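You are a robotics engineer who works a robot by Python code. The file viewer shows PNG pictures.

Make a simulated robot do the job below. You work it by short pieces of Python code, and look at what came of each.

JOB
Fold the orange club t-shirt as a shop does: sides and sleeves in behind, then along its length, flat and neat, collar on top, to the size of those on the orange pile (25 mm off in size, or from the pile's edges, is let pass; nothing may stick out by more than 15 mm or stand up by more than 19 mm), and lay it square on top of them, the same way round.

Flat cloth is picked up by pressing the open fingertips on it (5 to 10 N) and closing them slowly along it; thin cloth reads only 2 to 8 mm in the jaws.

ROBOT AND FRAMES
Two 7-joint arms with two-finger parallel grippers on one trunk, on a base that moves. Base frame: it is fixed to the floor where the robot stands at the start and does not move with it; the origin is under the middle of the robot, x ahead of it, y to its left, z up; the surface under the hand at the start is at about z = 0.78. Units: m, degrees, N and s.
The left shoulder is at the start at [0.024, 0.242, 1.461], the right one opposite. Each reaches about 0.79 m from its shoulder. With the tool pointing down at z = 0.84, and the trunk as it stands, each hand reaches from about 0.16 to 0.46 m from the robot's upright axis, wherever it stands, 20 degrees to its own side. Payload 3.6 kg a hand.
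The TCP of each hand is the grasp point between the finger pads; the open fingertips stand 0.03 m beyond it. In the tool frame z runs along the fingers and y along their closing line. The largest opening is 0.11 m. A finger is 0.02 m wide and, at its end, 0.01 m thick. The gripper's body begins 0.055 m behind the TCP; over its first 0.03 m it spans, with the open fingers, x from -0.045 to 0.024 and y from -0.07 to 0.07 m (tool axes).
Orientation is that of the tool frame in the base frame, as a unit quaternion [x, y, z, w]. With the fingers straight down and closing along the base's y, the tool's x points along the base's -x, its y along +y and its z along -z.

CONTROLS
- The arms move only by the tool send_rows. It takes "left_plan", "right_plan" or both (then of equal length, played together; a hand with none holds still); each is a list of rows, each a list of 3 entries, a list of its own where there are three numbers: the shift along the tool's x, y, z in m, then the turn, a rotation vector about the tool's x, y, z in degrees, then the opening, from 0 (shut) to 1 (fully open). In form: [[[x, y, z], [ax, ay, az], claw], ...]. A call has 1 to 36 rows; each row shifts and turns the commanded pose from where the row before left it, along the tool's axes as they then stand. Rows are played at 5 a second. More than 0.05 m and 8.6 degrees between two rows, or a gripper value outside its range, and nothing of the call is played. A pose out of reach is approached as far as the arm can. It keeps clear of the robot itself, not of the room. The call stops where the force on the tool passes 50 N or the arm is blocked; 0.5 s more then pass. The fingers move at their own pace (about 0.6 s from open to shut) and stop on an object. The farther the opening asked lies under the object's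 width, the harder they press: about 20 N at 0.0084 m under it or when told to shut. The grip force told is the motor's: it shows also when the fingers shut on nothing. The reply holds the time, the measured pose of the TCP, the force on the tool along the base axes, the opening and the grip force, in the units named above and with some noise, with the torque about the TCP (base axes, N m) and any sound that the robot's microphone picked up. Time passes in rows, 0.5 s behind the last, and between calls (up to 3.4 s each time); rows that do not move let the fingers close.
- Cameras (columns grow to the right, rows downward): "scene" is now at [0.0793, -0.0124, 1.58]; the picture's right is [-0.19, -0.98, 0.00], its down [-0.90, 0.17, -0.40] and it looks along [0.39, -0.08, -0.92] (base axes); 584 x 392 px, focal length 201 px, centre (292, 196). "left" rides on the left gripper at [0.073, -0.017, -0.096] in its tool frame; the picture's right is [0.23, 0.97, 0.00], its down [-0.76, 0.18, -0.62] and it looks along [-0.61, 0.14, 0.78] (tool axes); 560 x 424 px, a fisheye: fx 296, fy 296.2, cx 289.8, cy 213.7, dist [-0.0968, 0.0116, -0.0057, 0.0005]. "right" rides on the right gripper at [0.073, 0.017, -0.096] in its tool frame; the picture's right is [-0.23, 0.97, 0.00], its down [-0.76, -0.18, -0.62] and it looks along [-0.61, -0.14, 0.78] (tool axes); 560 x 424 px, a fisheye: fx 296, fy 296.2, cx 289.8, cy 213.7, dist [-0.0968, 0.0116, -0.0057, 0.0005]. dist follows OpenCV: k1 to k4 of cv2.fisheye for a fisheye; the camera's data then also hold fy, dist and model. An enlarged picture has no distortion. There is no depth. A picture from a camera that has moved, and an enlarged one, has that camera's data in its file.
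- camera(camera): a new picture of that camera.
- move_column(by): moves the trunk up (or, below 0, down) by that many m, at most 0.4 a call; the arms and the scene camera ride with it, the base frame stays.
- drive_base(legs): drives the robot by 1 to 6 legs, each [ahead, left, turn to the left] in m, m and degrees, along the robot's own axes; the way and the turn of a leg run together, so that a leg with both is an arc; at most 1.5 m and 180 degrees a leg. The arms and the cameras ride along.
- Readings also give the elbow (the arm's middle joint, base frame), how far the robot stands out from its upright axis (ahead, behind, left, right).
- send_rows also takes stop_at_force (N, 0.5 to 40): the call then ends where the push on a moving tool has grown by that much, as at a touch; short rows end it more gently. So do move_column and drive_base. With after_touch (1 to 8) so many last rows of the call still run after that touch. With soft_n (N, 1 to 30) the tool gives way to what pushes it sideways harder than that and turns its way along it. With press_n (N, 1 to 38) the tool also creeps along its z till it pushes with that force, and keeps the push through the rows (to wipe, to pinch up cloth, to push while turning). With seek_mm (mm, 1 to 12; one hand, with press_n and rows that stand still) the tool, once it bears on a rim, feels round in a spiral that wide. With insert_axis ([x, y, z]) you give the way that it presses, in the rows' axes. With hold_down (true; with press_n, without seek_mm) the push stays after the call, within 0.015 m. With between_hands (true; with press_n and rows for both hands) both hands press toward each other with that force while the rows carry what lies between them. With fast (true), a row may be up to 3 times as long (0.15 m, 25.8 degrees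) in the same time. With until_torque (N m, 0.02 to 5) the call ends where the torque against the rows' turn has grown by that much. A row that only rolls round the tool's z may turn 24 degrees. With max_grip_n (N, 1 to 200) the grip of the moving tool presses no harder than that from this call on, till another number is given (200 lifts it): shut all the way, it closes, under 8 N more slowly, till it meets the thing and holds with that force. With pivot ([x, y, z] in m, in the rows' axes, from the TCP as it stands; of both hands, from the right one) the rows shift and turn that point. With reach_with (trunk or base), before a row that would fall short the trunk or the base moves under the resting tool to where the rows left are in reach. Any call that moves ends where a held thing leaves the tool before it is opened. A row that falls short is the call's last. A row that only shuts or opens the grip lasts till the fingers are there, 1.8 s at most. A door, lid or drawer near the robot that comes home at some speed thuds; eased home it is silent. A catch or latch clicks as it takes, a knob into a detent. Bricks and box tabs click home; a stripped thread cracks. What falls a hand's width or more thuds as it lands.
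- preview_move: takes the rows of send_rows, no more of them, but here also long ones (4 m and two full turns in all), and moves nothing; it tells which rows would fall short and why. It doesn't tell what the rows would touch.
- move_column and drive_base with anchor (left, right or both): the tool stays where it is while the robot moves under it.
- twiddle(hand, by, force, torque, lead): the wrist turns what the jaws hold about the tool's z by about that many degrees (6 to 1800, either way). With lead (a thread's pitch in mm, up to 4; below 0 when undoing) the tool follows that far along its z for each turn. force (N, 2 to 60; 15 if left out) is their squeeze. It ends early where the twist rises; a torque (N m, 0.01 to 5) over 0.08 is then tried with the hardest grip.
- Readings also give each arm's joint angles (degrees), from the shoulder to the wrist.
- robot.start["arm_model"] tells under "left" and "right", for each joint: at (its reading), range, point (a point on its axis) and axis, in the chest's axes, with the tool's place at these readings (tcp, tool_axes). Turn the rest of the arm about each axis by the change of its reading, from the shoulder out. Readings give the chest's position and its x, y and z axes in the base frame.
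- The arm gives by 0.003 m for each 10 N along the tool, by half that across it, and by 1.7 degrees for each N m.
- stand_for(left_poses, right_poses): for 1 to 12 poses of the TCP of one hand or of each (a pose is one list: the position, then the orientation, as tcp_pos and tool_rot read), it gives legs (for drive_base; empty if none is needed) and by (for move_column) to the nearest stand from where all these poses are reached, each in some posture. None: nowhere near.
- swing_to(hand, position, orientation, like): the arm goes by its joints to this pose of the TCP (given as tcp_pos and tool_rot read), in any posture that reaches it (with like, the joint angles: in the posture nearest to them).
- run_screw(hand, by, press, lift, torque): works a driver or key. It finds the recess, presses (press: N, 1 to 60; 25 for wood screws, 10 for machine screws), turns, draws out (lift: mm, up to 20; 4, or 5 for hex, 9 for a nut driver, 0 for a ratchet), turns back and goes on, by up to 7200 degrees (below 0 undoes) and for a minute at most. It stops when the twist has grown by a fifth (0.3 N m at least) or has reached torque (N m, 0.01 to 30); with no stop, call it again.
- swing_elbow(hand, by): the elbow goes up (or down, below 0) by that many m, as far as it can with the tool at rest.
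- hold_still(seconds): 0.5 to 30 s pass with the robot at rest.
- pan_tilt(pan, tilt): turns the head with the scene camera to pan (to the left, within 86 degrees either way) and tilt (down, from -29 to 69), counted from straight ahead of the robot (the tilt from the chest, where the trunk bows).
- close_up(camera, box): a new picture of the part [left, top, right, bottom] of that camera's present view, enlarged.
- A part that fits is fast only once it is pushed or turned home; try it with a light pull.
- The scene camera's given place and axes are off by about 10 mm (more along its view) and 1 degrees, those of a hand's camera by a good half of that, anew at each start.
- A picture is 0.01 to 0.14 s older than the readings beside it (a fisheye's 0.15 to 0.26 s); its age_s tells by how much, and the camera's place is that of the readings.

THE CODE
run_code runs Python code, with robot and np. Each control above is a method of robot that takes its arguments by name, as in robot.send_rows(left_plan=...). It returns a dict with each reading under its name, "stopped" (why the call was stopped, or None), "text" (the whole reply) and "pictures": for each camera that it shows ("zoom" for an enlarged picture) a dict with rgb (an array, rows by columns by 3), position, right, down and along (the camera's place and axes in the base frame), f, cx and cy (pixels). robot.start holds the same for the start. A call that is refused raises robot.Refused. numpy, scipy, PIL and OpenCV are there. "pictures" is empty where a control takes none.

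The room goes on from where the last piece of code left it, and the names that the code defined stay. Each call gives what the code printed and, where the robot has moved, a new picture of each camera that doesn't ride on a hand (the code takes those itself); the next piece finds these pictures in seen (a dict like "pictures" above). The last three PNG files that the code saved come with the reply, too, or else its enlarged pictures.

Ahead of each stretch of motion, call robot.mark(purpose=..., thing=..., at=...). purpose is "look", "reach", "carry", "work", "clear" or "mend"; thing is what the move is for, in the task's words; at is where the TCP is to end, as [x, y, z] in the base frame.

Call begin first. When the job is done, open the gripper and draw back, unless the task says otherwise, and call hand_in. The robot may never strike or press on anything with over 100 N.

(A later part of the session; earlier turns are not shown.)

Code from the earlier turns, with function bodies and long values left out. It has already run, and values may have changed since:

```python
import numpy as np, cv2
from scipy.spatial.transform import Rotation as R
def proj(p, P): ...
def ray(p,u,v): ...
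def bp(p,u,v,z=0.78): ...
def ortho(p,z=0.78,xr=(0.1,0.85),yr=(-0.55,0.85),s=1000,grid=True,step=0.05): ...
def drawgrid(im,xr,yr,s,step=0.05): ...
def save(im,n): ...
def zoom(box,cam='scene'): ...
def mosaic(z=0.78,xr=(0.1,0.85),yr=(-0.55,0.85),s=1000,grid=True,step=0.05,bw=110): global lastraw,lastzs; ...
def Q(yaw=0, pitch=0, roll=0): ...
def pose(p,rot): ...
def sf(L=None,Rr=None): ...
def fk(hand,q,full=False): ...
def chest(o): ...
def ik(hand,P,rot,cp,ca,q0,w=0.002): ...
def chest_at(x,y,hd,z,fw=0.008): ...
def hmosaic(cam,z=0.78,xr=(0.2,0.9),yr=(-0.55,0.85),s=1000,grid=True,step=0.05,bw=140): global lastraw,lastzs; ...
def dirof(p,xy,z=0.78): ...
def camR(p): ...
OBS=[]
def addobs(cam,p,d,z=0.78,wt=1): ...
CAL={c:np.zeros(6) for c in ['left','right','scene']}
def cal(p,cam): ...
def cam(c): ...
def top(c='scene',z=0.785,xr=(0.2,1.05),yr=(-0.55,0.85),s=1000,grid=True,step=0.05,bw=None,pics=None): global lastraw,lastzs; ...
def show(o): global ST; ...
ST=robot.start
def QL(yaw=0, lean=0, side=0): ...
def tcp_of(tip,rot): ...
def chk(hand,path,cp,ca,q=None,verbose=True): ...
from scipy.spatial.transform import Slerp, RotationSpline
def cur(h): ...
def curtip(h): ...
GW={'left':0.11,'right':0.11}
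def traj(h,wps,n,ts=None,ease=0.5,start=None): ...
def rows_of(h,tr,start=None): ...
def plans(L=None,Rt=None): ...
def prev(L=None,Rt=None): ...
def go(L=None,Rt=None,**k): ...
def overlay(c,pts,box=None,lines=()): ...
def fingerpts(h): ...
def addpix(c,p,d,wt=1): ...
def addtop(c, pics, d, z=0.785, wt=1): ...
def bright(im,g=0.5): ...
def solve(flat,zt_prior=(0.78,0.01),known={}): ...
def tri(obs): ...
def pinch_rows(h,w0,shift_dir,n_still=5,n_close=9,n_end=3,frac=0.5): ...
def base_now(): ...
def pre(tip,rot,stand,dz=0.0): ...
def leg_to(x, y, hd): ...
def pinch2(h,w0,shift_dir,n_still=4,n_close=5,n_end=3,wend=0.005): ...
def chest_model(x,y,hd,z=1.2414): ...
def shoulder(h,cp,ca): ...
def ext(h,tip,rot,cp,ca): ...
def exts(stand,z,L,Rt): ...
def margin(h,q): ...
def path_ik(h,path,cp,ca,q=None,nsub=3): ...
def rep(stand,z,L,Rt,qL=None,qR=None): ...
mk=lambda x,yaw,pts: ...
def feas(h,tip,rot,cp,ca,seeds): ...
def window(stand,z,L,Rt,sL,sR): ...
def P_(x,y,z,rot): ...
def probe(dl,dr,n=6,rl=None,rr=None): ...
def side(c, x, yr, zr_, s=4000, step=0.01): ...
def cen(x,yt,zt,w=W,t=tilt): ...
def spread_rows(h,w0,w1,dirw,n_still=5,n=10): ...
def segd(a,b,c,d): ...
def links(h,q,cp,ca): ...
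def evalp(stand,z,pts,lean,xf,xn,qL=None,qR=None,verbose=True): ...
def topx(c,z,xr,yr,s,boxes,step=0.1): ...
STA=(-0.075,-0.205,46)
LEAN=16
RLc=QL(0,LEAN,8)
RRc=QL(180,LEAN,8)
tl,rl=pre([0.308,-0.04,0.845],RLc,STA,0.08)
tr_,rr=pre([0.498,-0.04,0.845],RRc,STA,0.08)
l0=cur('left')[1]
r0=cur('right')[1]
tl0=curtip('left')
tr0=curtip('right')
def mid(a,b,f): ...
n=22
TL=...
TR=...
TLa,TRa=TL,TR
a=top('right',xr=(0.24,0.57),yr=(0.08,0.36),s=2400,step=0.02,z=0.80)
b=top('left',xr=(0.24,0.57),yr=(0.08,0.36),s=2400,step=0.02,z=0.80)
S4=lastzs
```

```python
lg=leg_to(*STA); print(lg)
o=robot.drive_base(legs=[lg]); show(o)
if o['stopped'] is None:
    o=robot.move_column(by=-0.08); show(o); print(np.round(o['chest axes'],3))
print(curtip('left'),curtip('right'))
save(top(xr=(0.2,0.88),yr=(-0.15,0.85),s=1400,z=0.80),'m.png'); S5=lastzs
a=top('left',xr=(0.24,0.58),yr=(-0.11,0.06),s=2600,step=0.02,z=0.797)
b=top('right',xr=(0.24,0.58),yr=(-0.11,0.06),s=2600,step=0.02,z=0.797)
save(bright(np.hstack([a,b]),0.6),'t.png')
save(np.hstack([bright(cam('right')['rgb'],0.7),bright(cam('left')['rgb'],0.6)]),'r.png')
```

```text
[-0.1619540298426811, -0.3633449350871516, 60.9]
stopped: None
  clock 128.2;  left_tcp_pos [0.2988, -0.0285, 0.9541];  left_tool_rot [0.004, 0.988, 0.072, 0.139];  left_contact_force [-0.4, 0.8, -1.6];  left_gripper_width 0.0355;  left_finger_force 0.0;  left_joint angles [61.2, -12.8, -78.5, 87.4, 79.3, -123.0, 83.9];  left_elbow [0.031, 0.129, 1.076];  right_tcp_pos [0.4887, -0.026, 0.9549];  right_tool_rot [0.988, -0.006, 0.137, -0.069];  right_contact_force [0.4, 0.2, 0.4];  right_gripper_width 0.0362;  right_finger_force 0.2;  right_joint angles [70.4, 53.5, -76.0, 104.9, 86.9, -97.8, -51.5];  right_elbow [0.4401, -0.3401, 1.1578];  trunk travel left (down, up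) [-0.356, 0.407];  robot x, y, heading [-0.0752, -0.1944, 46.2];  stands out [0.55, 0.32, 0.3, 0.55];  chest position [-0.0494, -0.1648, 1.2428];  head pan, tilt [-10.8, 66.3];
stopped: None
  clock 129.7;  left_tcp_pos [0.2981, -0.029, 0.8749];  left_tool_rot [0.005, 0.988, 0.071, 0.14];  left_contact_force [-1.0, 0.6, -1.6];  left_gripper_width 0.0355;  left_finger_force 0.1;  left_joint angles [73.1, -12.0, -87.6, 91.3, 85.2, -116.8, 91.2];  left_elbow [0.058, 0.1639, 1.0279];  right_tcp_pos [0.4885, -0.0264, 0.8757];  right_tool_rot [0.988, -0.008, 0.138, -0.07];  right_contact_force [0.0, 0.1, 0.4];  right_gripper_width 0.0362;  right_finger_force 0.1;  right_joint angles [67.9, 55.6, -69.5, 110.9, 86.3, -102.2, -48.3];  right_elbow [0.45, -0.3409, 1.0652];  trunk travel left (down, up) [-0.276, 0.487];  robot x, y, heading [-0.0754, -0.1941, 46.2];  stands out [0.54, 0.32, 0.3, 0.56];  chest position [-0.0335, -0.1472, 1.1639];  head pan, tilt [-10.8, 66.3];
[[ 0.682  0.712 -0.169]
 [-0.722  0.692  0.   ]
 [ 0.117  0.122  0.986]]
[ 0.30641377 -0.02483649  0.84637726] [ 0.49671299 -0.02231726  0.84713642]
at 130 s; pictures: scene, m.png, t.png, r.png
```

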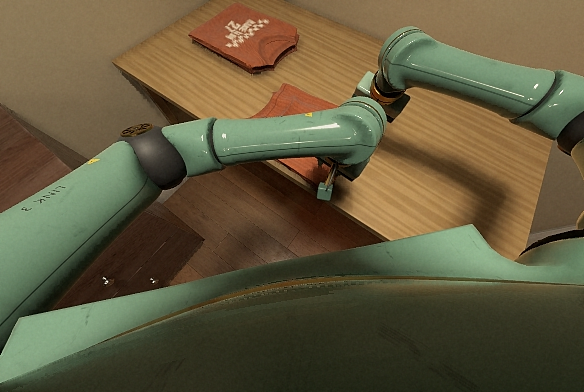

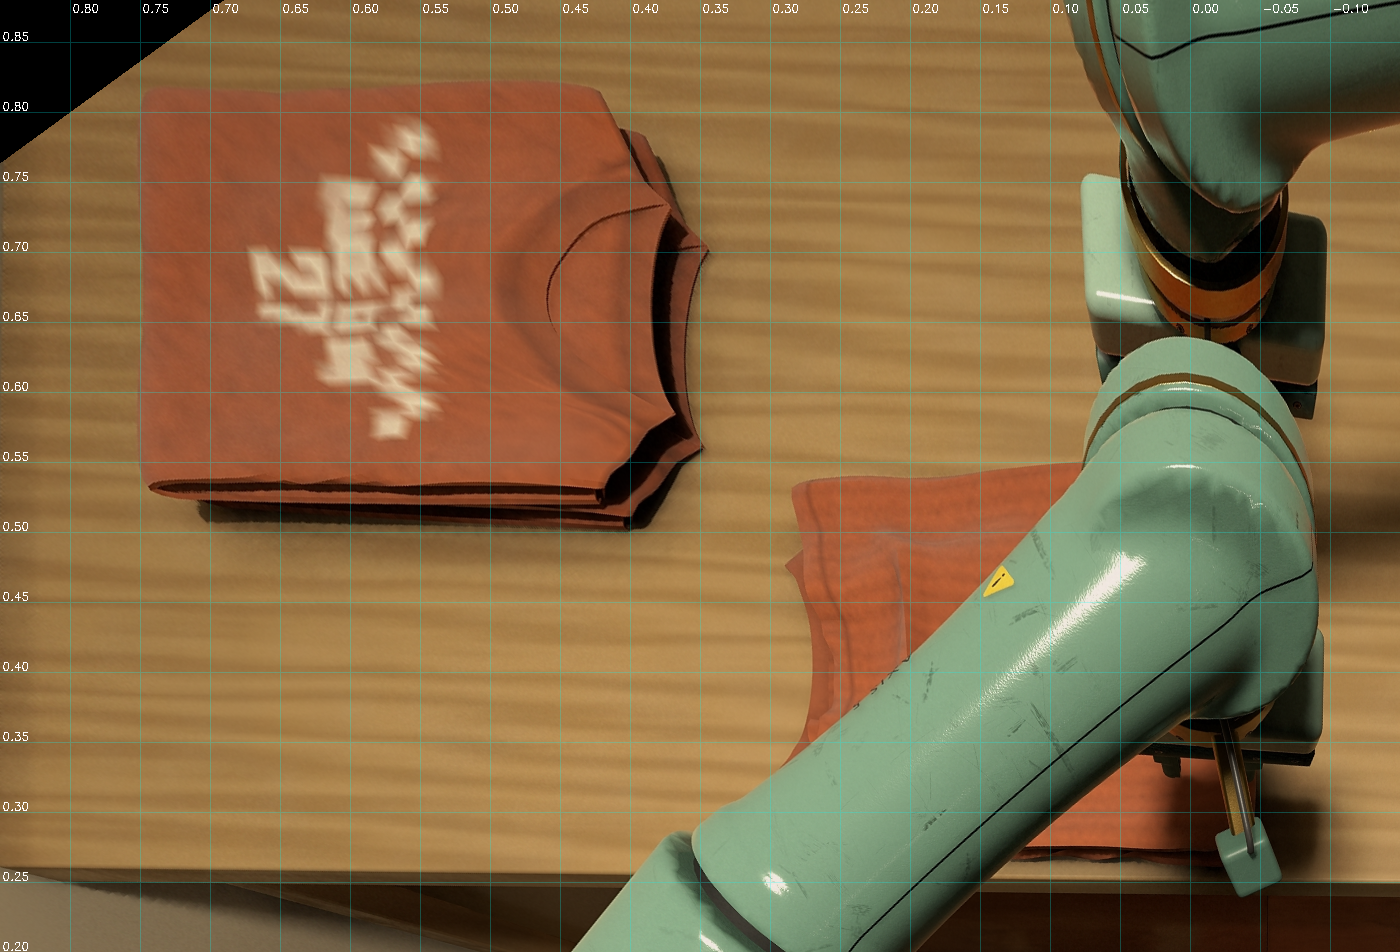

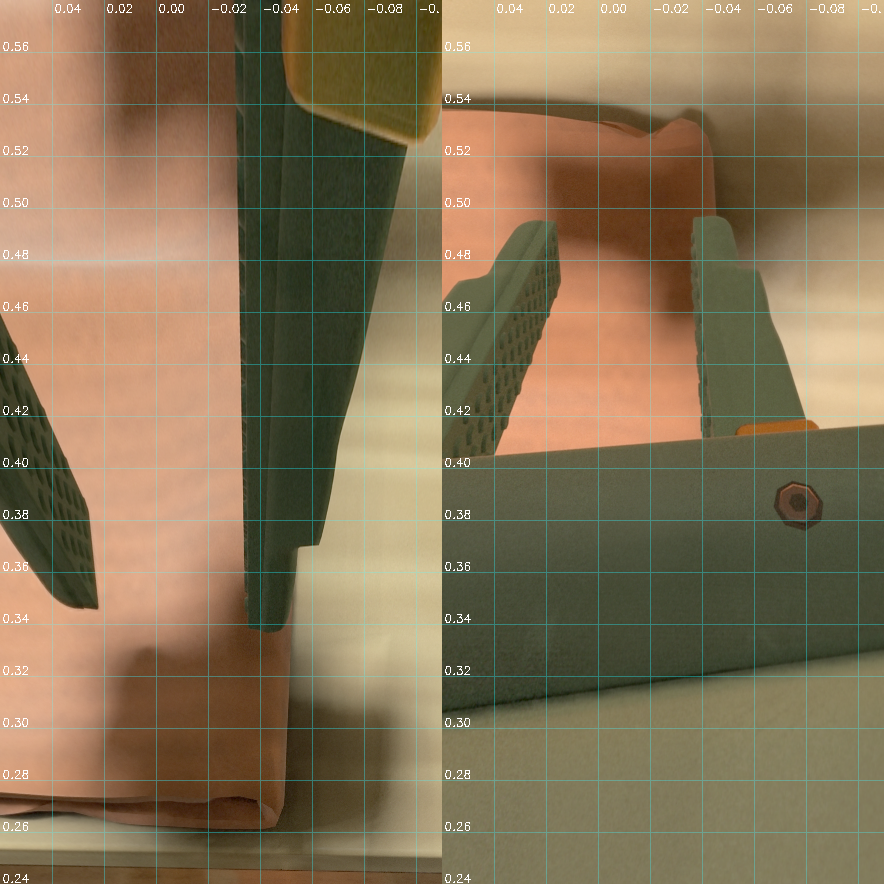

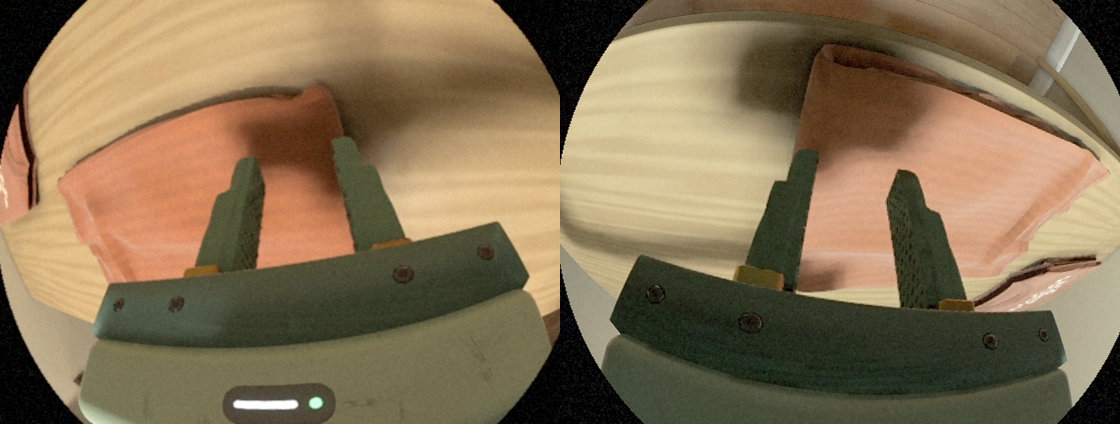

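```python
RLc=QL(0,LEAN,6); RRc=QL(180,LEAN,6)
n=6
TL=traj('left',[([0.308,-0.037,0.825],RLc,0.038),([0.308,-0.037,0.798],RLc,0.038)],n,ts=[0.5,1])
TR=traj('right',[([0.498,-0.033,0.825],RRc,0.038),([0.498,-0.033,0.798],RRc,0.038)],n,ts=[0.5,1])
o=go(TL,TR)
zr=zoom([170,40,430,300],'right'); zl=zoom([150,40,410,300],'left')
save(np.hstack([bright(zr['rgb'],0.6),bright(zl['rgb'],0.55)]),'r.png')
```

```text
left_plan 6 max step 0.012 1.04
right_plan 6 max step 0.0121 0.98
stopped: None
  clock 131.3;  left_tcp_pos [0.301, -0.0396, 0.8261];  left_tool_rot [0.005, 0.989, 0.054, 0.137];  left_contact_force [-0.7, 0.0, -0.8];  left_gripper_width 0.0385;  left_finger_force 0.1;  left_joint angles [67.3, -12.5, -90.2, 86.4, 76.6, -108.4, 84.9];  left_elbow [0.0491, 0.1501, 1.0011];  right_tcp_pos [0.4903, -0.036, 0.8261];  right_tool_rot [0.989, -0.005, 0.139, -0.053];  right_contact_force [0.1, 0.0, 0.5];  right_gripper_width 0.0363;  right_finger_force 0.1;  right_joint angles [62.9, 54.5, -71.2, 107.2, 79.5, -97.0, -51.3];  right_elbow [0.443, -0.3431, 1.0459];  left joints allow a turn about the tool's z of [260.0, -90.0];  right joints allow a turn about the tool's z of [220.0, -120.0];  trunk travel left (down, up) [-0.276, 0.487];  robot x, y, heading [-0.0753, -0.1941, 46.2];  stands out [0.54, 0.32, 0.3, 0.55];  chest position [-0.033, -0.1466, 1.1637];  head pan, tilt [-10.8, 66.3];
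tips [ 0.3091 -0.0364  0.7974] [ 0.4986 -0.0329  0.7974]
at 131 s; pictures: scene, r.png
```

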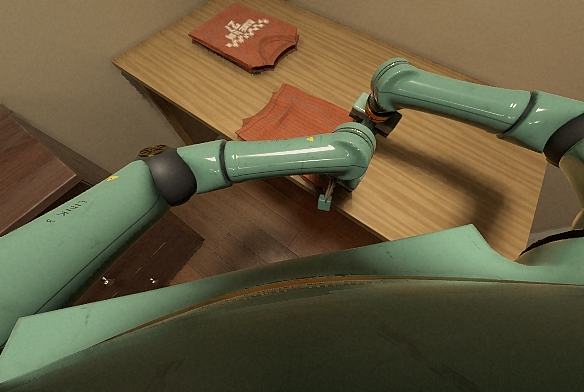

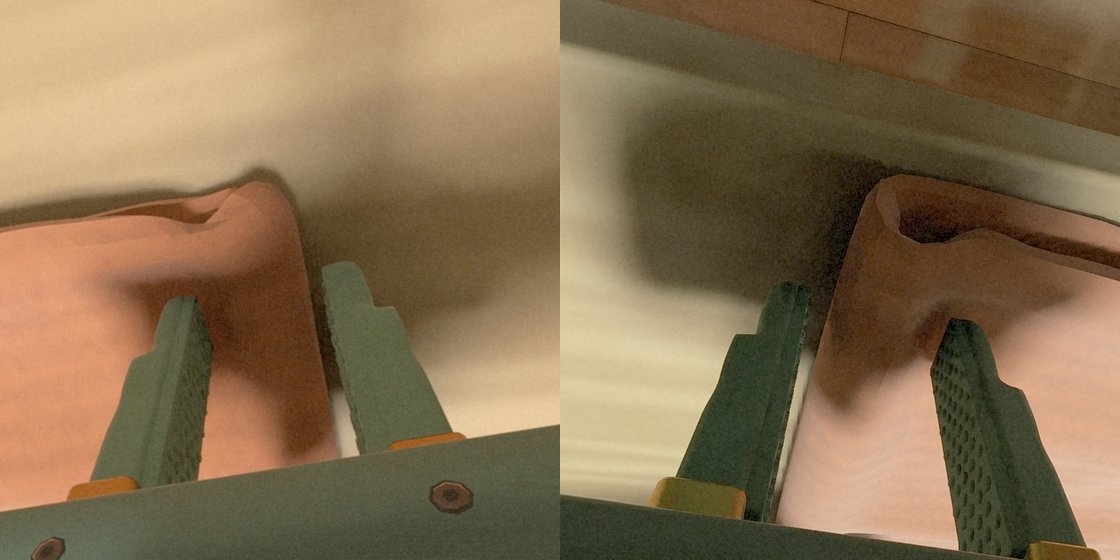

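```python
def pinch3(h,w0,ws,wend,dirw,n_still=6,n_end=4):
    p,r_,_=cur(h); sg=np.sign(r_.inv().apply(np.array(dirw,float))[1])
    rows=[[[0,0,0],[0,0,0],w0/0.11] for _ in range(n_still)]; w=w0
    for wn in ws:
        dw=max(w,wend)-max(wn,wend); w=wn
        rows.append([[0,float(sg*dw/2),0],[0,0,0],float(wn/0.11)])
    return rows+[[[0,0,0],[0,0,0],0.0] for _ in range(n_end)]
ws=[0.032,0.026,0.020,0.0]
o=robot.send_rows(left_plan=pinch3('left',0.038,ws,0.012,[0,1,0]),right_plan=pinch3('right',0.038,ws,0.012,[0,1,0]),press_n=7); GW['left']=GW['right']=0; show(o); print(curtip('left'),curtip('right'))
zr=zoom([170,40,430,300],'right'); zl=zoom([150,40,410,300],'left')
save(np.hstack([bright(zr['rgb'],0.6),bright(zl['rgb'],0.55)]),'r.png')
```

```text
stopped: None
  clock 134.2;  left_tcp_pos [0.3022, -0.0274, 0.8235];  left_tool_rot [0.008, 0.989, 0.05, 0.141];  left_contact_force [0.6, -2.2, 5.8];  left_mean force [0.24, -2.24, 6.07];  left_gripper_width 0.0087;  left_finger_force 20.0;  left_joint angles [67.3, -10.6, -89.5, 86.6, 75.6, -106.5, 82.2];  left_elbow [0.044, 0.159, 0.9989];  right_tcp_pos [0.4919, -0.023, 0.8218];  right_tool_rot [0.989, -0.006, 0.141, -0.052];  right_contact_force [-0.1, -2.2, 7.1];  right_mean force [-0.45, -1.85, 6.22];  right_gripper_width 0.0079;  right_finger_force 19.3;  right_joint angles [63.2, 51.8, -71.3, 104.3, 78.7, -97.2, -51.5];  right_elbow [0.443, -0.3289, 1.04];  left joints allow a turn about the tool's z of [250.0, -100.0];  right joints allow a turn about the tool's z of [230.0, -120.0];  trunk travel left (down, up) [-0.276, 0.487];  robot x, y, heading [-0.0753, -0.1941, 46.2];  stands out [0.55, 0.32, 0.3, 0.54];  chest position [-0.0338, -0.1474, 1.1637];  head pan, tilt [-10.8, 66.3];
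[ 0.31058619 -0.02450232  0.7948421 ] [ 0.50027944 -0.01996733  0.7931541 ]
at 134 s; pictures: scene, r.png
```

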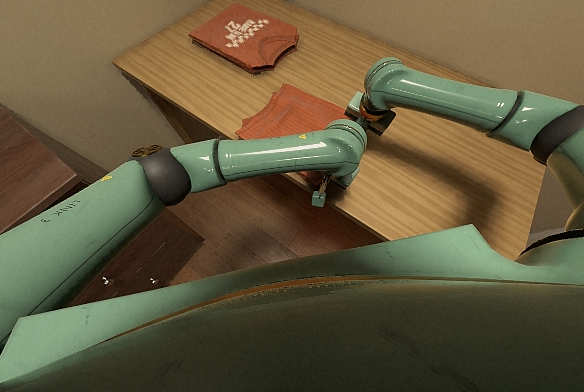

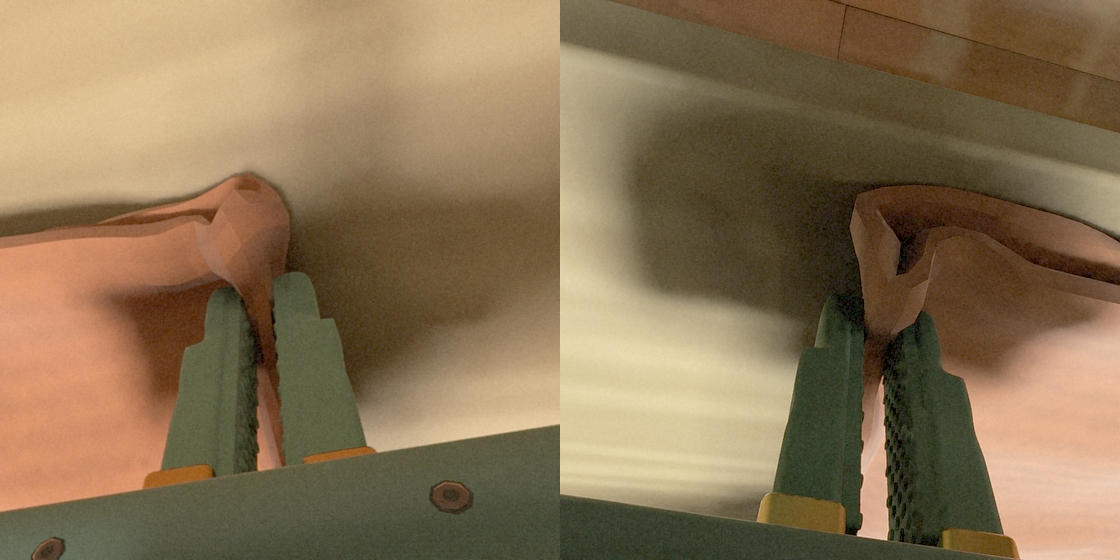

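```python
def rayw(pics,xy,z): 
    pc=cal(pics[0],'scene'); return pc['position'],dirof(pc,xy,z)
def rayobs(name):
    out=[]
    for c,pos,Rc,n,d,wt in OBS:
        if n==name:
            k=CAL[c]; out.append((pos+Rc@k[:3],Rc@R.from_rotvec(k[3:]).as_matrix()@d))
    return out
px=lambda u,v:(0.88-v/1400,0.85-u/1400)
new={'pfN':[(S4,px(676,206)),(S5,px(670,206))],'pnN':[(S5,px(676,415))],'pfS':[(S4,px(617,98)),(S5,px(601,92))],'pnS':[(S5,px(606,489))],'ptNL':[(S5,px(148,486))],'ptFL':[(S4,px(166,100)),(S5,px(146,92))],'pbN':[(S4,px(700,241)),(S5,px(710,252))],'pbn':[(S5,px(704,449))]}
for k,v in new.items():
    X,res=tri(rayobs(k)+[rayw(S,xy,0.80) for S,xy in v]); print(k,np.round(X,4),[float(r_) for r_ in res])
qL0=np.array(ST['left_joint angles'],float); qR0=np.array(ST['right_joint angles'],float)
pts=[(0.385,1.135,-30),(0.465,1.05,-12),(0.57,0.94,0),(0.692,0.832,10),(0.73,0.83,22)]
for stand in [(0.145,0.31,46.2),(0.145,0.31,49),(0.155,0.315,46.2),(0.135,0.30,46.2)]:
    evalp(stand,1.1637,pts,LEAN,0.755,0.565,qL0,qR0)
```

```text
pfN [0.7297 0.3678 0.803 ] [1.0, 0.6, 1.5, 1.0, 1.9, 1.3]
pnN [0.58   0.3631 0.8044] [0.6, 0.9, 0.5, 1.0]
pfS [0.7857 0.401  0.8193] [1.3, 0.7, 1.4, 1.4]
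pnS [0.5202 0.4099 0.8091] [1.5, 1.2, 2.6]
ptNL [0.517  0.7193 0.8142] [1.3, 0.8, 0.4, 0.3, 1.0]
ptFL [0.7836 0.7114 0.82  ] [0.8, 0.7, 1.1, 1.0]
pbN [0.7236 0.3573 0.7846] [1.3, 0.4, 0.6, 0.4, 1.5, 1.5]
pbn [0.5831 0.3663 0.7783] [0.6, 0.2, 0.8]
(0.145, 0.31, 46.2) 1.1637 16  | ok e0.50/0.46 j-20/ 40 d0.17 | ok e0.49/0.45 j-13/ 43 d0.18 | ok e0.48/0.49 j -3/ 34 d0.18 | ok e0.51/0.57 j  4/ 14 d0.18 | ok e0.51/0.57 j  4/ 14 d0.18 elbL [0.23 0.74 1.04]
(0.145, 0.31, 49) 1.1637 16  | ok e0.51/0.45 j-20/ 44 d0.17 | ok e0.50/0.44 j-14/ 47 d0.18 | ok e0.49/0.48 j -5/ 39 d0.18 | ok e0.52/0.56 j  1/ 19 d0.18 | ok e0.52/0.56 j  0/ 20 d0.18 elbL [0.23 0.74 1.07]
(0.155, 0.315, 46.2) 1.1637 16  | ok e0.50/0.45 j-19/ 41 d0.17 | ok e0.48/0.44 j-12/ 44 d0.18 | ok e0.47/0.48 j -2/ 35 d0.18 | ok e0.50/0.56 j  6/ 16 d0.18 | ok e0.50/0.56 j  6/ 16 d0.18 elbL [0.23 0.75 1.04]
(0.135, 0.3, 46.2) 1.1637 16  | ok e0.51/0.47 j-20/ 39 d0.17 | ok e0.50/0.47 j-13/ 42 d0.18 | ok e0.49/0.50 j -4/ 32 d0.18 | ok e0.52/0.58 j  3/ 10 d0.18 | ok e0.52/0.58 j  3/ 11 d0.18 elbL [0.23 0.73 1.04]
at 134 s; pictures: none, as the robot has not moved
```

```python
n=20; ts=[0.14,0.55,1]
def both(wps,n,ts=None,ease=0.5,w=0.0,dx=0.19,dy=0.0,lean=None):
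    ln=LEAN if lean is None else lean
    L=traj('left',[([x,y,z],QL(0,ln,sd),w) for x,y,z,sd in wps],n,ts=ts,ease=ease)
    Rr=traj('right',[([x+dx,y+dy,z],QL(180,ln,sd),w) for x,y,z,sd in wps],n,ts=ts,ease=ease)
    return L,Rr
TL,TR=both([(0.312,-0.020,0.830,4),(0.326,-0.035,0.985,-8),(0.341,-0.085,1.14,-22)],n,ts,dy=0.002)
o2=prev(TL,TR)
if 'every row' in o2['text']:
    robot.mark(purpose='carry',thing='folded orange t-shirt, to the orange pile',at=[0.553,0.687,0.86])
    o=go(TL,TR)
    save(np.hstack([bright(cam('right')['rgb'],0.7),bright(cam('left')['rgb'],0.6)]),'r.png')
    save(zoom([220,40,440,240])['rgb'],'s.png')
```

```text
left_plan 20 max step 0.0298 2.25
right_plan 20 max step 0.0296 2.25
every row is in reach
left_plan 20 max step 0.0298 2.25
right_plan 20 max step 0.0296 2.25
stopped: None
  clock 139.1;  left_tcp_pos [0.3354, -0.0732, 1.1624];  left_tool_rot [-0.029, 0.973, -0.186, 0.136];  left_contact_force [0.0, -0.6, -1.5];  left_gripper_width 0.0076;  left_finger_force 18.6;  left_joint angles [103.3, -17.9, -59.3, 76.2, 125.5, -113.8, 89.0];  left_elbow [0.0909, 0.16, 1.193];  right_tcp_pos [0.5243, -0.0707, 1.1631];  right_tool_rot [0.973, 0.027, 0.135, 0.187];  right_contact_force [-0.2, 0.0, -0.8];  right_gripper_width 0.0067;  right_finger_force 16.5;  right_joint angles [142.5, 41.3, -121.6, 89.5, 157.1, -141.4, -45.8];  right_elbow [0.425, -0.288, 1.319];  left joints allow a turn about the tool's z of [270.0, -120.0];  right joints allow a turn about the tool's z of [240.0, -140.0];  trunk travel left (down, up) [-0.276, 0.487];  robot x, y, heading [-0.0753, -0.1941, 46.2];  stands out [0.57, 0.32, 0.31, 0.51];  chest position [-0.0324, -0.1463, 1.1629];  head pan, tilt [-10.8, 66.3];
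tips [ 0.3437 -0.0838  1.1356] [ 0.5325 -0.0814  1.1363]
at 139 s; pictures: scene, r.png, s.png
```

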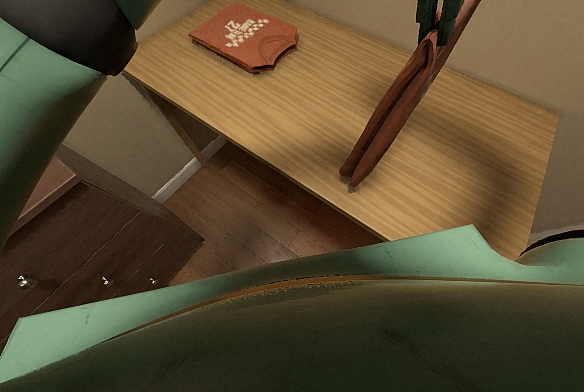

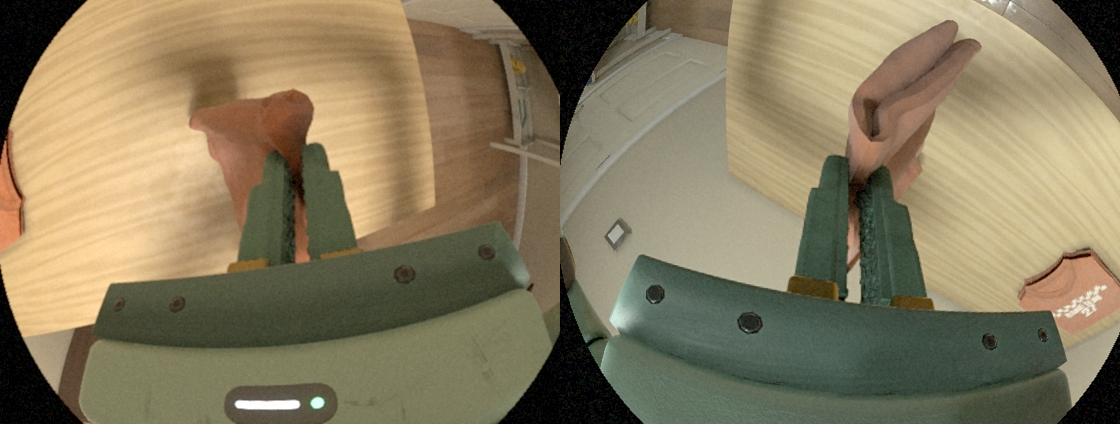

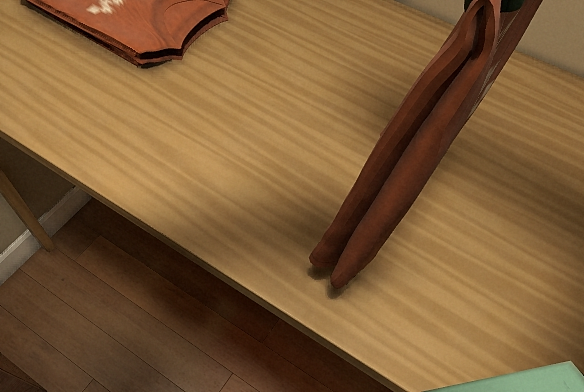

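```python
zs_=zoom([325,155,385,200]); zl=zoom([350,0,450,100],'left'); zr=zoom([160,60,300,230],'right'); zl2=zoom([310,110,400,240],'left')
save(bright(zs_['rgb'],0.55),'s.png'); save(np.hstack([bright(zl['rgb'],0.55),bright(zl2['rgb'],0.55)]),'l.png'); save(bright(zr['rgb'],0.6),'r.png')
```

```text
at 140 s; pictures: s.png, l.png, r.png
```

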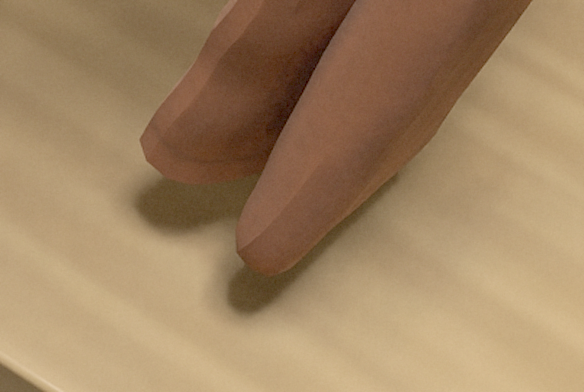

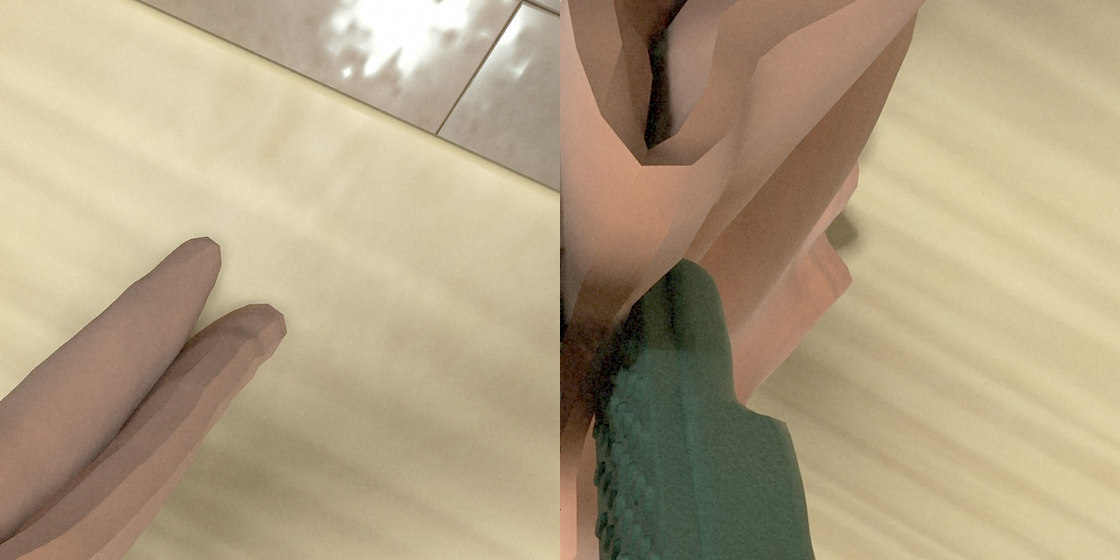

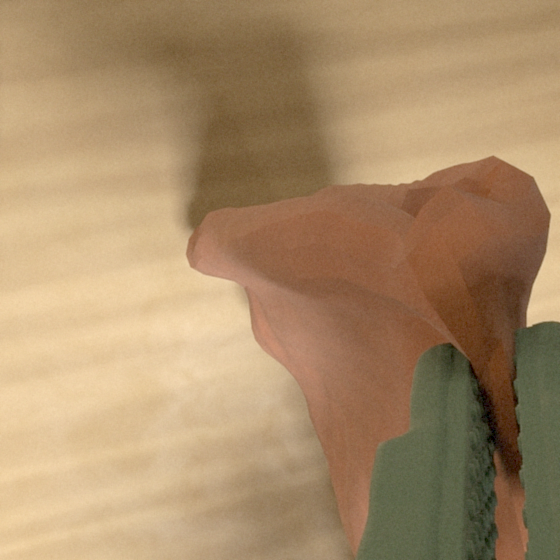

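```python
def T2(*obs):
    X,res=tri([(cal(p,c)['position'],ray(cal(p,c),*uv)) for c,p,uv in obs]); return np.round(X,4),[float(v) for v in res]
print('near hem',T2(('scene',zs_,(150,162)),('left',zl,(278,314))))
print('near shoulder',T2(('scene',zs_,(254,266)),('left',zl,(211,239))))
print('far hem',T2(('left',zl2,(290,280)),('right',zr,(188,255))))
save(bright(side('scene',0.30,(-0.2,0.05),(0.77,1.17),s=2200,step=0.02),0.6),'v.png')
```

```text
near hem (array([ 0.313 , -0.0486,  0.8364]), [0.6, 0.6])
near shoulder (array([ 0.3007, -0.088 ,  0.8366]), [0.6, 0.6])
far hem (array([ 0.571 , -0.0292,  0.826 ]), [0.2, 0.2])
at 140 s; pictures: v.png
```

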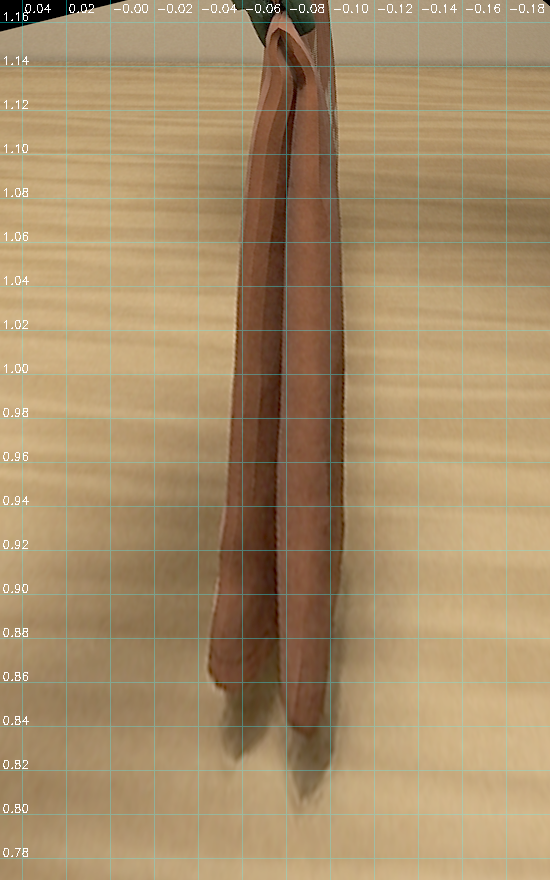

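```python
bx,by_,bh=base_now()
lg=leg_to(0.140,0.15,bh); print(lg)
o=robot.drive_base(legs=[lg]); show(o); print(curtip('left'),curtip('right'))
save(np.hstack([bright(cam('right')['rgb'],0.7),bright(cam('left')['rgb'],0.6)]),'r.png')
save(bright(zoom([200,80,440,241])['rgb'],0.7),'s.png')
```

```text
[0.397376119822945, 0.0827714890192296, 0.0]
stopped: None
  clock 146.1;  left_tcp_pos [0.5482, 0.2639, 1.1622];  left_tool_rot [-0.024, 0.973, -0.186, 0.135];  left_contact_force [-0.3, -0.7, -1.7];  left_gripper_width 0.0076;  left_finger_force 19.0;  left_joint angles [103.3, -17.9, -59.3, 76.1, 125.5, -113.8, 89.0];  left_elbow [0.3058, 0.4989, 1.1919];  right_tcp_pos [0.7373, 0.2648, 1.1634];  right_tool_rot [0.973, 0.023, 0.134, 0.188];  right_contact_force [0.1, -0.4, -0.8];  right_gripper_width 0.0067;  right_finger_force 16.9;  right_joint angles [142.5, 41.3, -121.6, 89.6, 157.1, -141.4, -45.7];  right_elbow [0.6361, 0.0481, 1.3189];  trunk travel left (down, up) [-0.276, 0.487];  robot x, y, heading [0.1343, 0.1501, 45.8];  stands out [0.57, 0.33, 0.31, 0.51];  chest position [0.1799, 0.1939, 1.1627];  head pan, tilt [-10.8, 66.3];
[0.55634811 0.25323706 1.13536886] [0.74537785 0.2540155  1.13659622]
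at 146 s; pictures: scene, r.png, s.png
```

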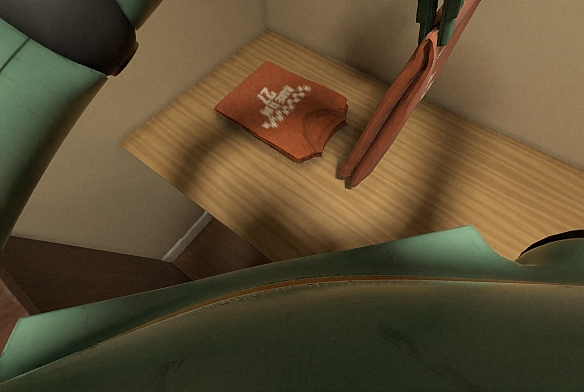

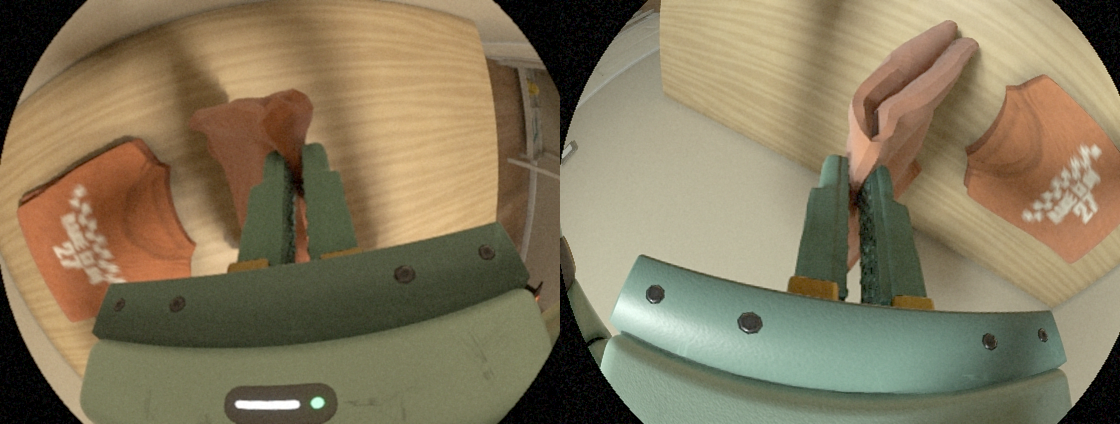

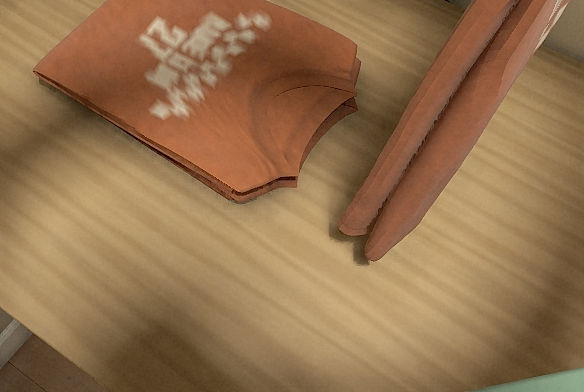

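```python
ims=[]; PV={}
for c in ['scene','left','right']:
    ims.append(bright(top(c,xr=(0.48,0.84),yr=(0.2,0.76),s=1200,step=0.02,z=0.812),0.7)); PV[c]=lastzs
save(np.vstack([np.hstack(ims[:2]),np.hstack([ims[2],np.zeros_like(ims[2])])]),'t.png')
zs2=zoom([325,150,385,200]); zl2=zoom([350,0,450,100],'left'); zr2=zoom([160,60,300,230],'right'); zl3=zoom([310,110,400,240],'left')
save(np.vstack([np.hstack([cv2.copyMakeBorder(bright(zs2['rgb'],0.55),0,168,0,0,0)[:,:560],bright(zl2['rgb'],0.55)]),np.hstack([bright(zr2['rgb'],0.55),bright(zl3['rgb'],0.55)])]),'c.png')
```

```text
at 147 s; pictures: t.png, c.png
```

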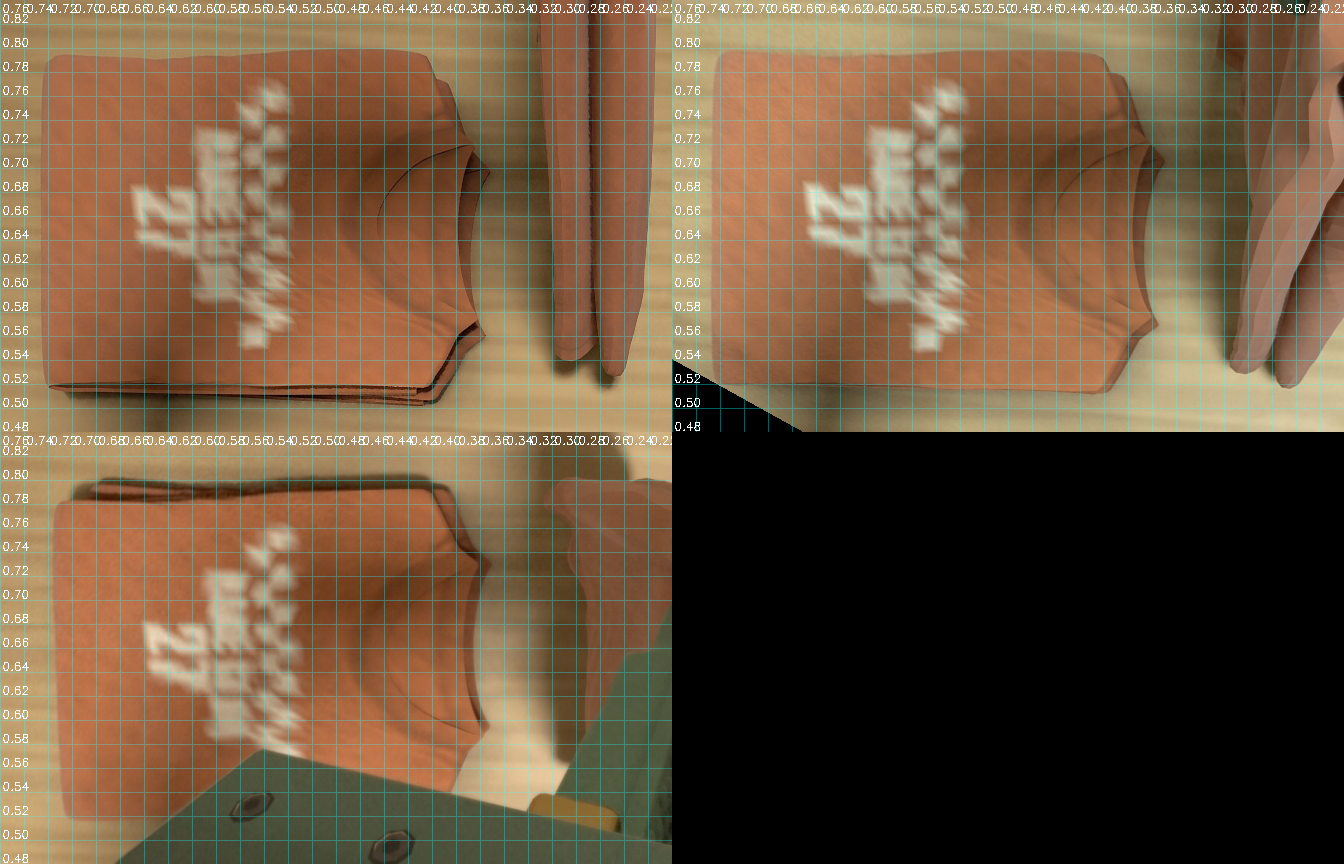

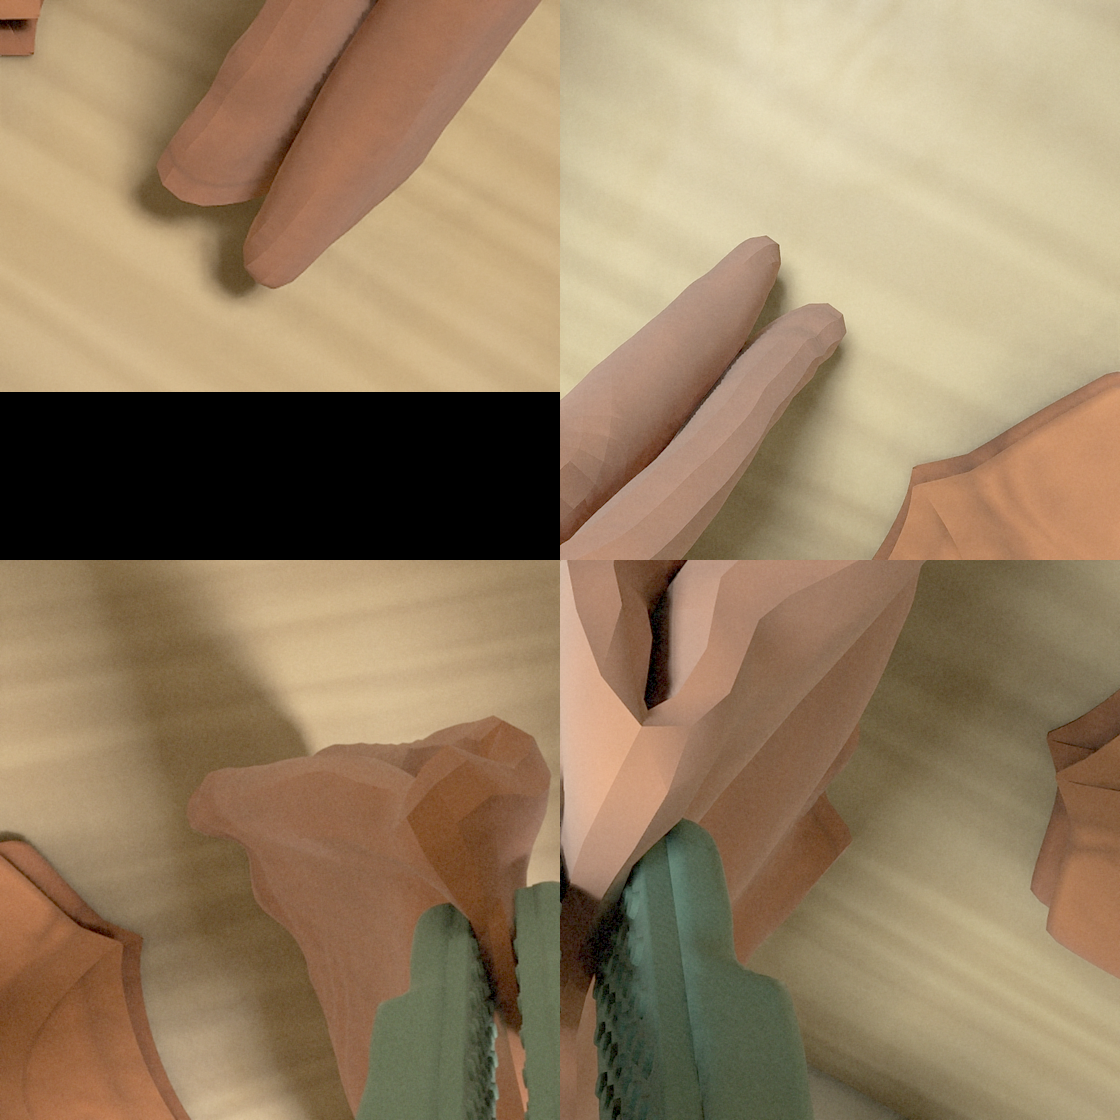

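```python
TL,TR=both([(0.557,0.265,1.099,-21)],4,dy=0.0)
o2=prev(TL,TR)
o=go(TL,TR)
bx,by_,bh=base_now()
lg=leg_to(bx+0.002,0.305,bh); print(lg)
o=robot.drive_base(legs=[lg]); show(o); print(curtip('left'),curtip('right'))
save(np.hstack([bright(cam('right')['rgb'],0.7),bright(cam('left')['rgb'],0.6)]),'r.png')
save(bright(zoom([290,120,420,220])['rgb'],0.6),'s.png')
save(np.hstack([bright(zoom([140,50,320,230],'right')['rgb'],0.6),bright(zoom([300,0,480,180],'left')['rgb'],0.55)]),'z.png')
```

```text
left_plan 4 max step 0.0125 0.23
right_plan 4 max step 0.0128 0.32
every row is in reach
left_plan 4 max step 0.0125 0.23
right_plan 4 max step 0.0128 0.32
stopped: None
  clock 148.8;  left_tcp_pos [0.549, 0.2751, 1.126];  left_tool_rot [-0.023, 0.974, -0.18, 0.136];  left_contact_force [0.2, -0.6, -1.2];  left_gripper_width 0.0076;  left_finger_force 18.5;  left_joint angles [98.4, -15.6, -61.9, 80.0, 121.2, -111.8, 87.4];  left_elbow [0.3019, 0.5109, 1.166];  right_tcp_pos [0.7388, 0.2754, 1.1255];  right_tool_rot [0.974, 0.026, 0.135, 0.182];  right_contact_force [0.1, 0.1, -0.2];  right_gripper_width 0.0067;  right_finger_force 17.3;  right_joint angles [136.3, 42.5, -118.6, 91.6, 150.1, -136.7, -46.2];  right_elbow [0.648, 0.0541, 1.2961];  left joints allow a turn about the tool's z of [270.0, -120.0];  right joints allow a turn about the tool's z of [240.0, -150.0];  trunk travel left (down, up) [-0.276, 0.487];  robot x, y, heading [0.1342, 0.15, 45.8];  stands out [0.58, 0.33, 0.31, 0.51];  chest position [0.18, 0.1937, 1.1627];  head pan, tilt [-10.8, 66.3];
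tips [0.5572 0.2648 1.0991] [0.747  0.265  1.0986]
[0.11251547439153396, 0.10662676972715655, 0.0]
stopped: None
  clock 150.9;  left_tcp_pos [0.5515, 0.4386, 1.1265];  left_tool_rot [-0.026, 0.974, -0.181, 0.137];  left_contact_force [0.5, -0.6, -1.5];  left_gripper_width 0.0076;  left_finger_force 18.9;  left_joint angles [98.4, -15.5, -61.9, 80.2, 121.4, -111.8, 87.5];  left_elbow [0.3041, 0.6732, 1.167];  right_tcp_pos [0.7422, 0.4398, 1.1255];  right_tool_rot [0.974, 0.029, 0.136, 0.181];  right_contact_force [-0.2, -0.4, -0.6];  right_gripper_width 0.0067;  right_finger_force 17.0;  right_joint angles [136.4, 42.4, -118.6, 91.5, 150.2, -136.8, -46.2];  right_elbow [0.6531, 0.217, 1.296];  trunk travel left (down, up) [-0.276, 0.487];  robot x, y, heading [0.1389, 0.3104, 46.1];  stands out [0.58, 0.31, 0.31, 0.51];  chest position [0.1838, 0.3543, 1.1631];  head pan, tilt [-10.8, 66.3];
[0.55978134 0.42824521 1.09958908] [0.75045639 0.429467   1.09857304]
at 151 s; pictures: scene, r.png, s.png, z.png
```

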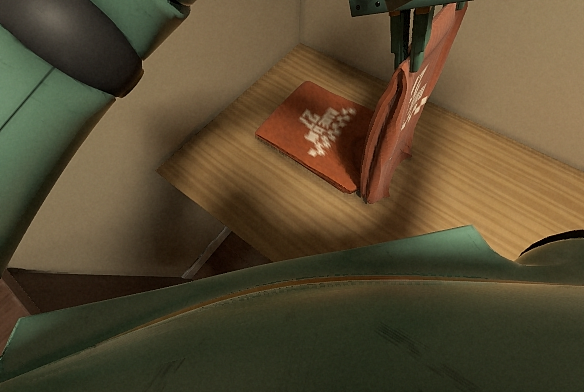

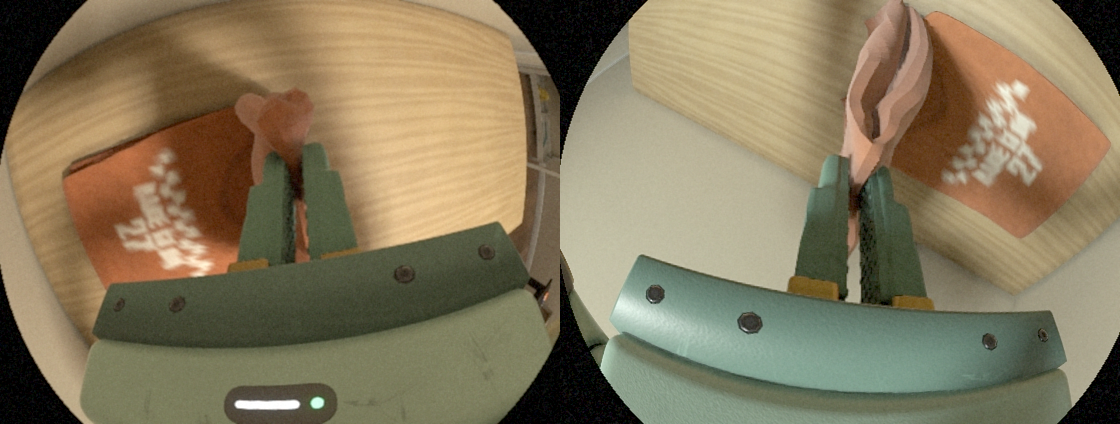

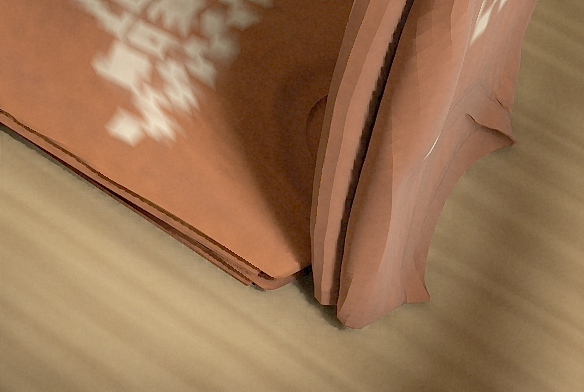

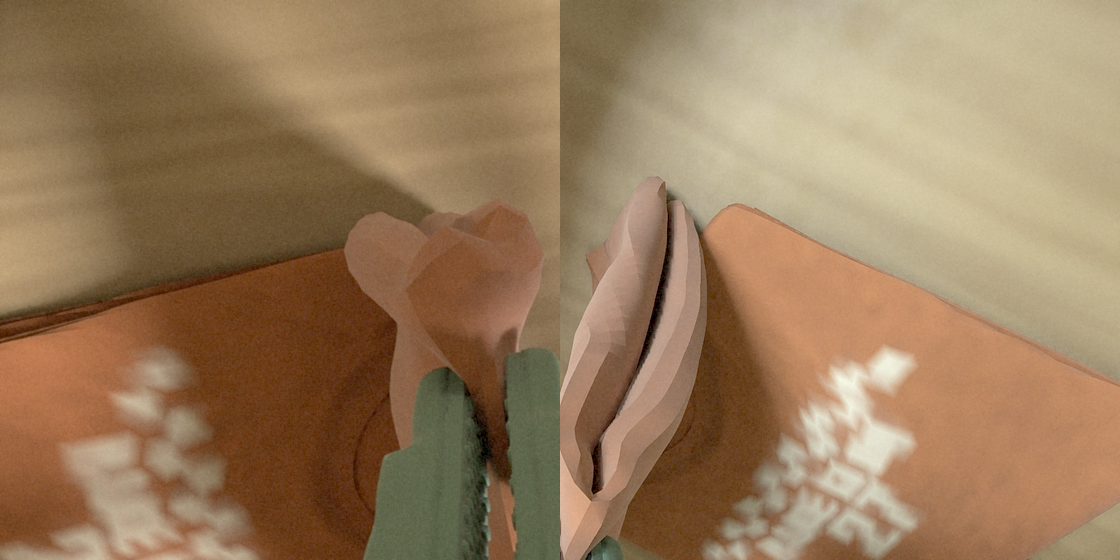

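```python
za=zoom([200,60,330,190],'right'); zb=zoom([290,90,400,230],'left')
save(np.hstack([bright(za['rgb'],0.5),bright(zb['rgb'],0.5)]),'z.png')
save(bright(zoom([340,60,460,210])['rgb'],0.55),'s.png')
pc=cal(za,'right'); print(pc['position'])
n=22
TLd,TRd=both([(0.559,0.490,1.040,-12),(0.559,0.585,0.945,-2),(0.559,0.665,0.868,6),(0.559,0.690,0.842,9)],n,[0.24,0.56,0.84,1],dy=0.0)
o2=prev(TLd,TRd)
```

```text
[0.77864798 0.46954816 1.23442342]
left_plan 22 max step 0.0284 2.12
right_plan 22 max step 0.0285 2.12
every row is in reach
at 152 s; pictures: scene, z.png, s.png
```

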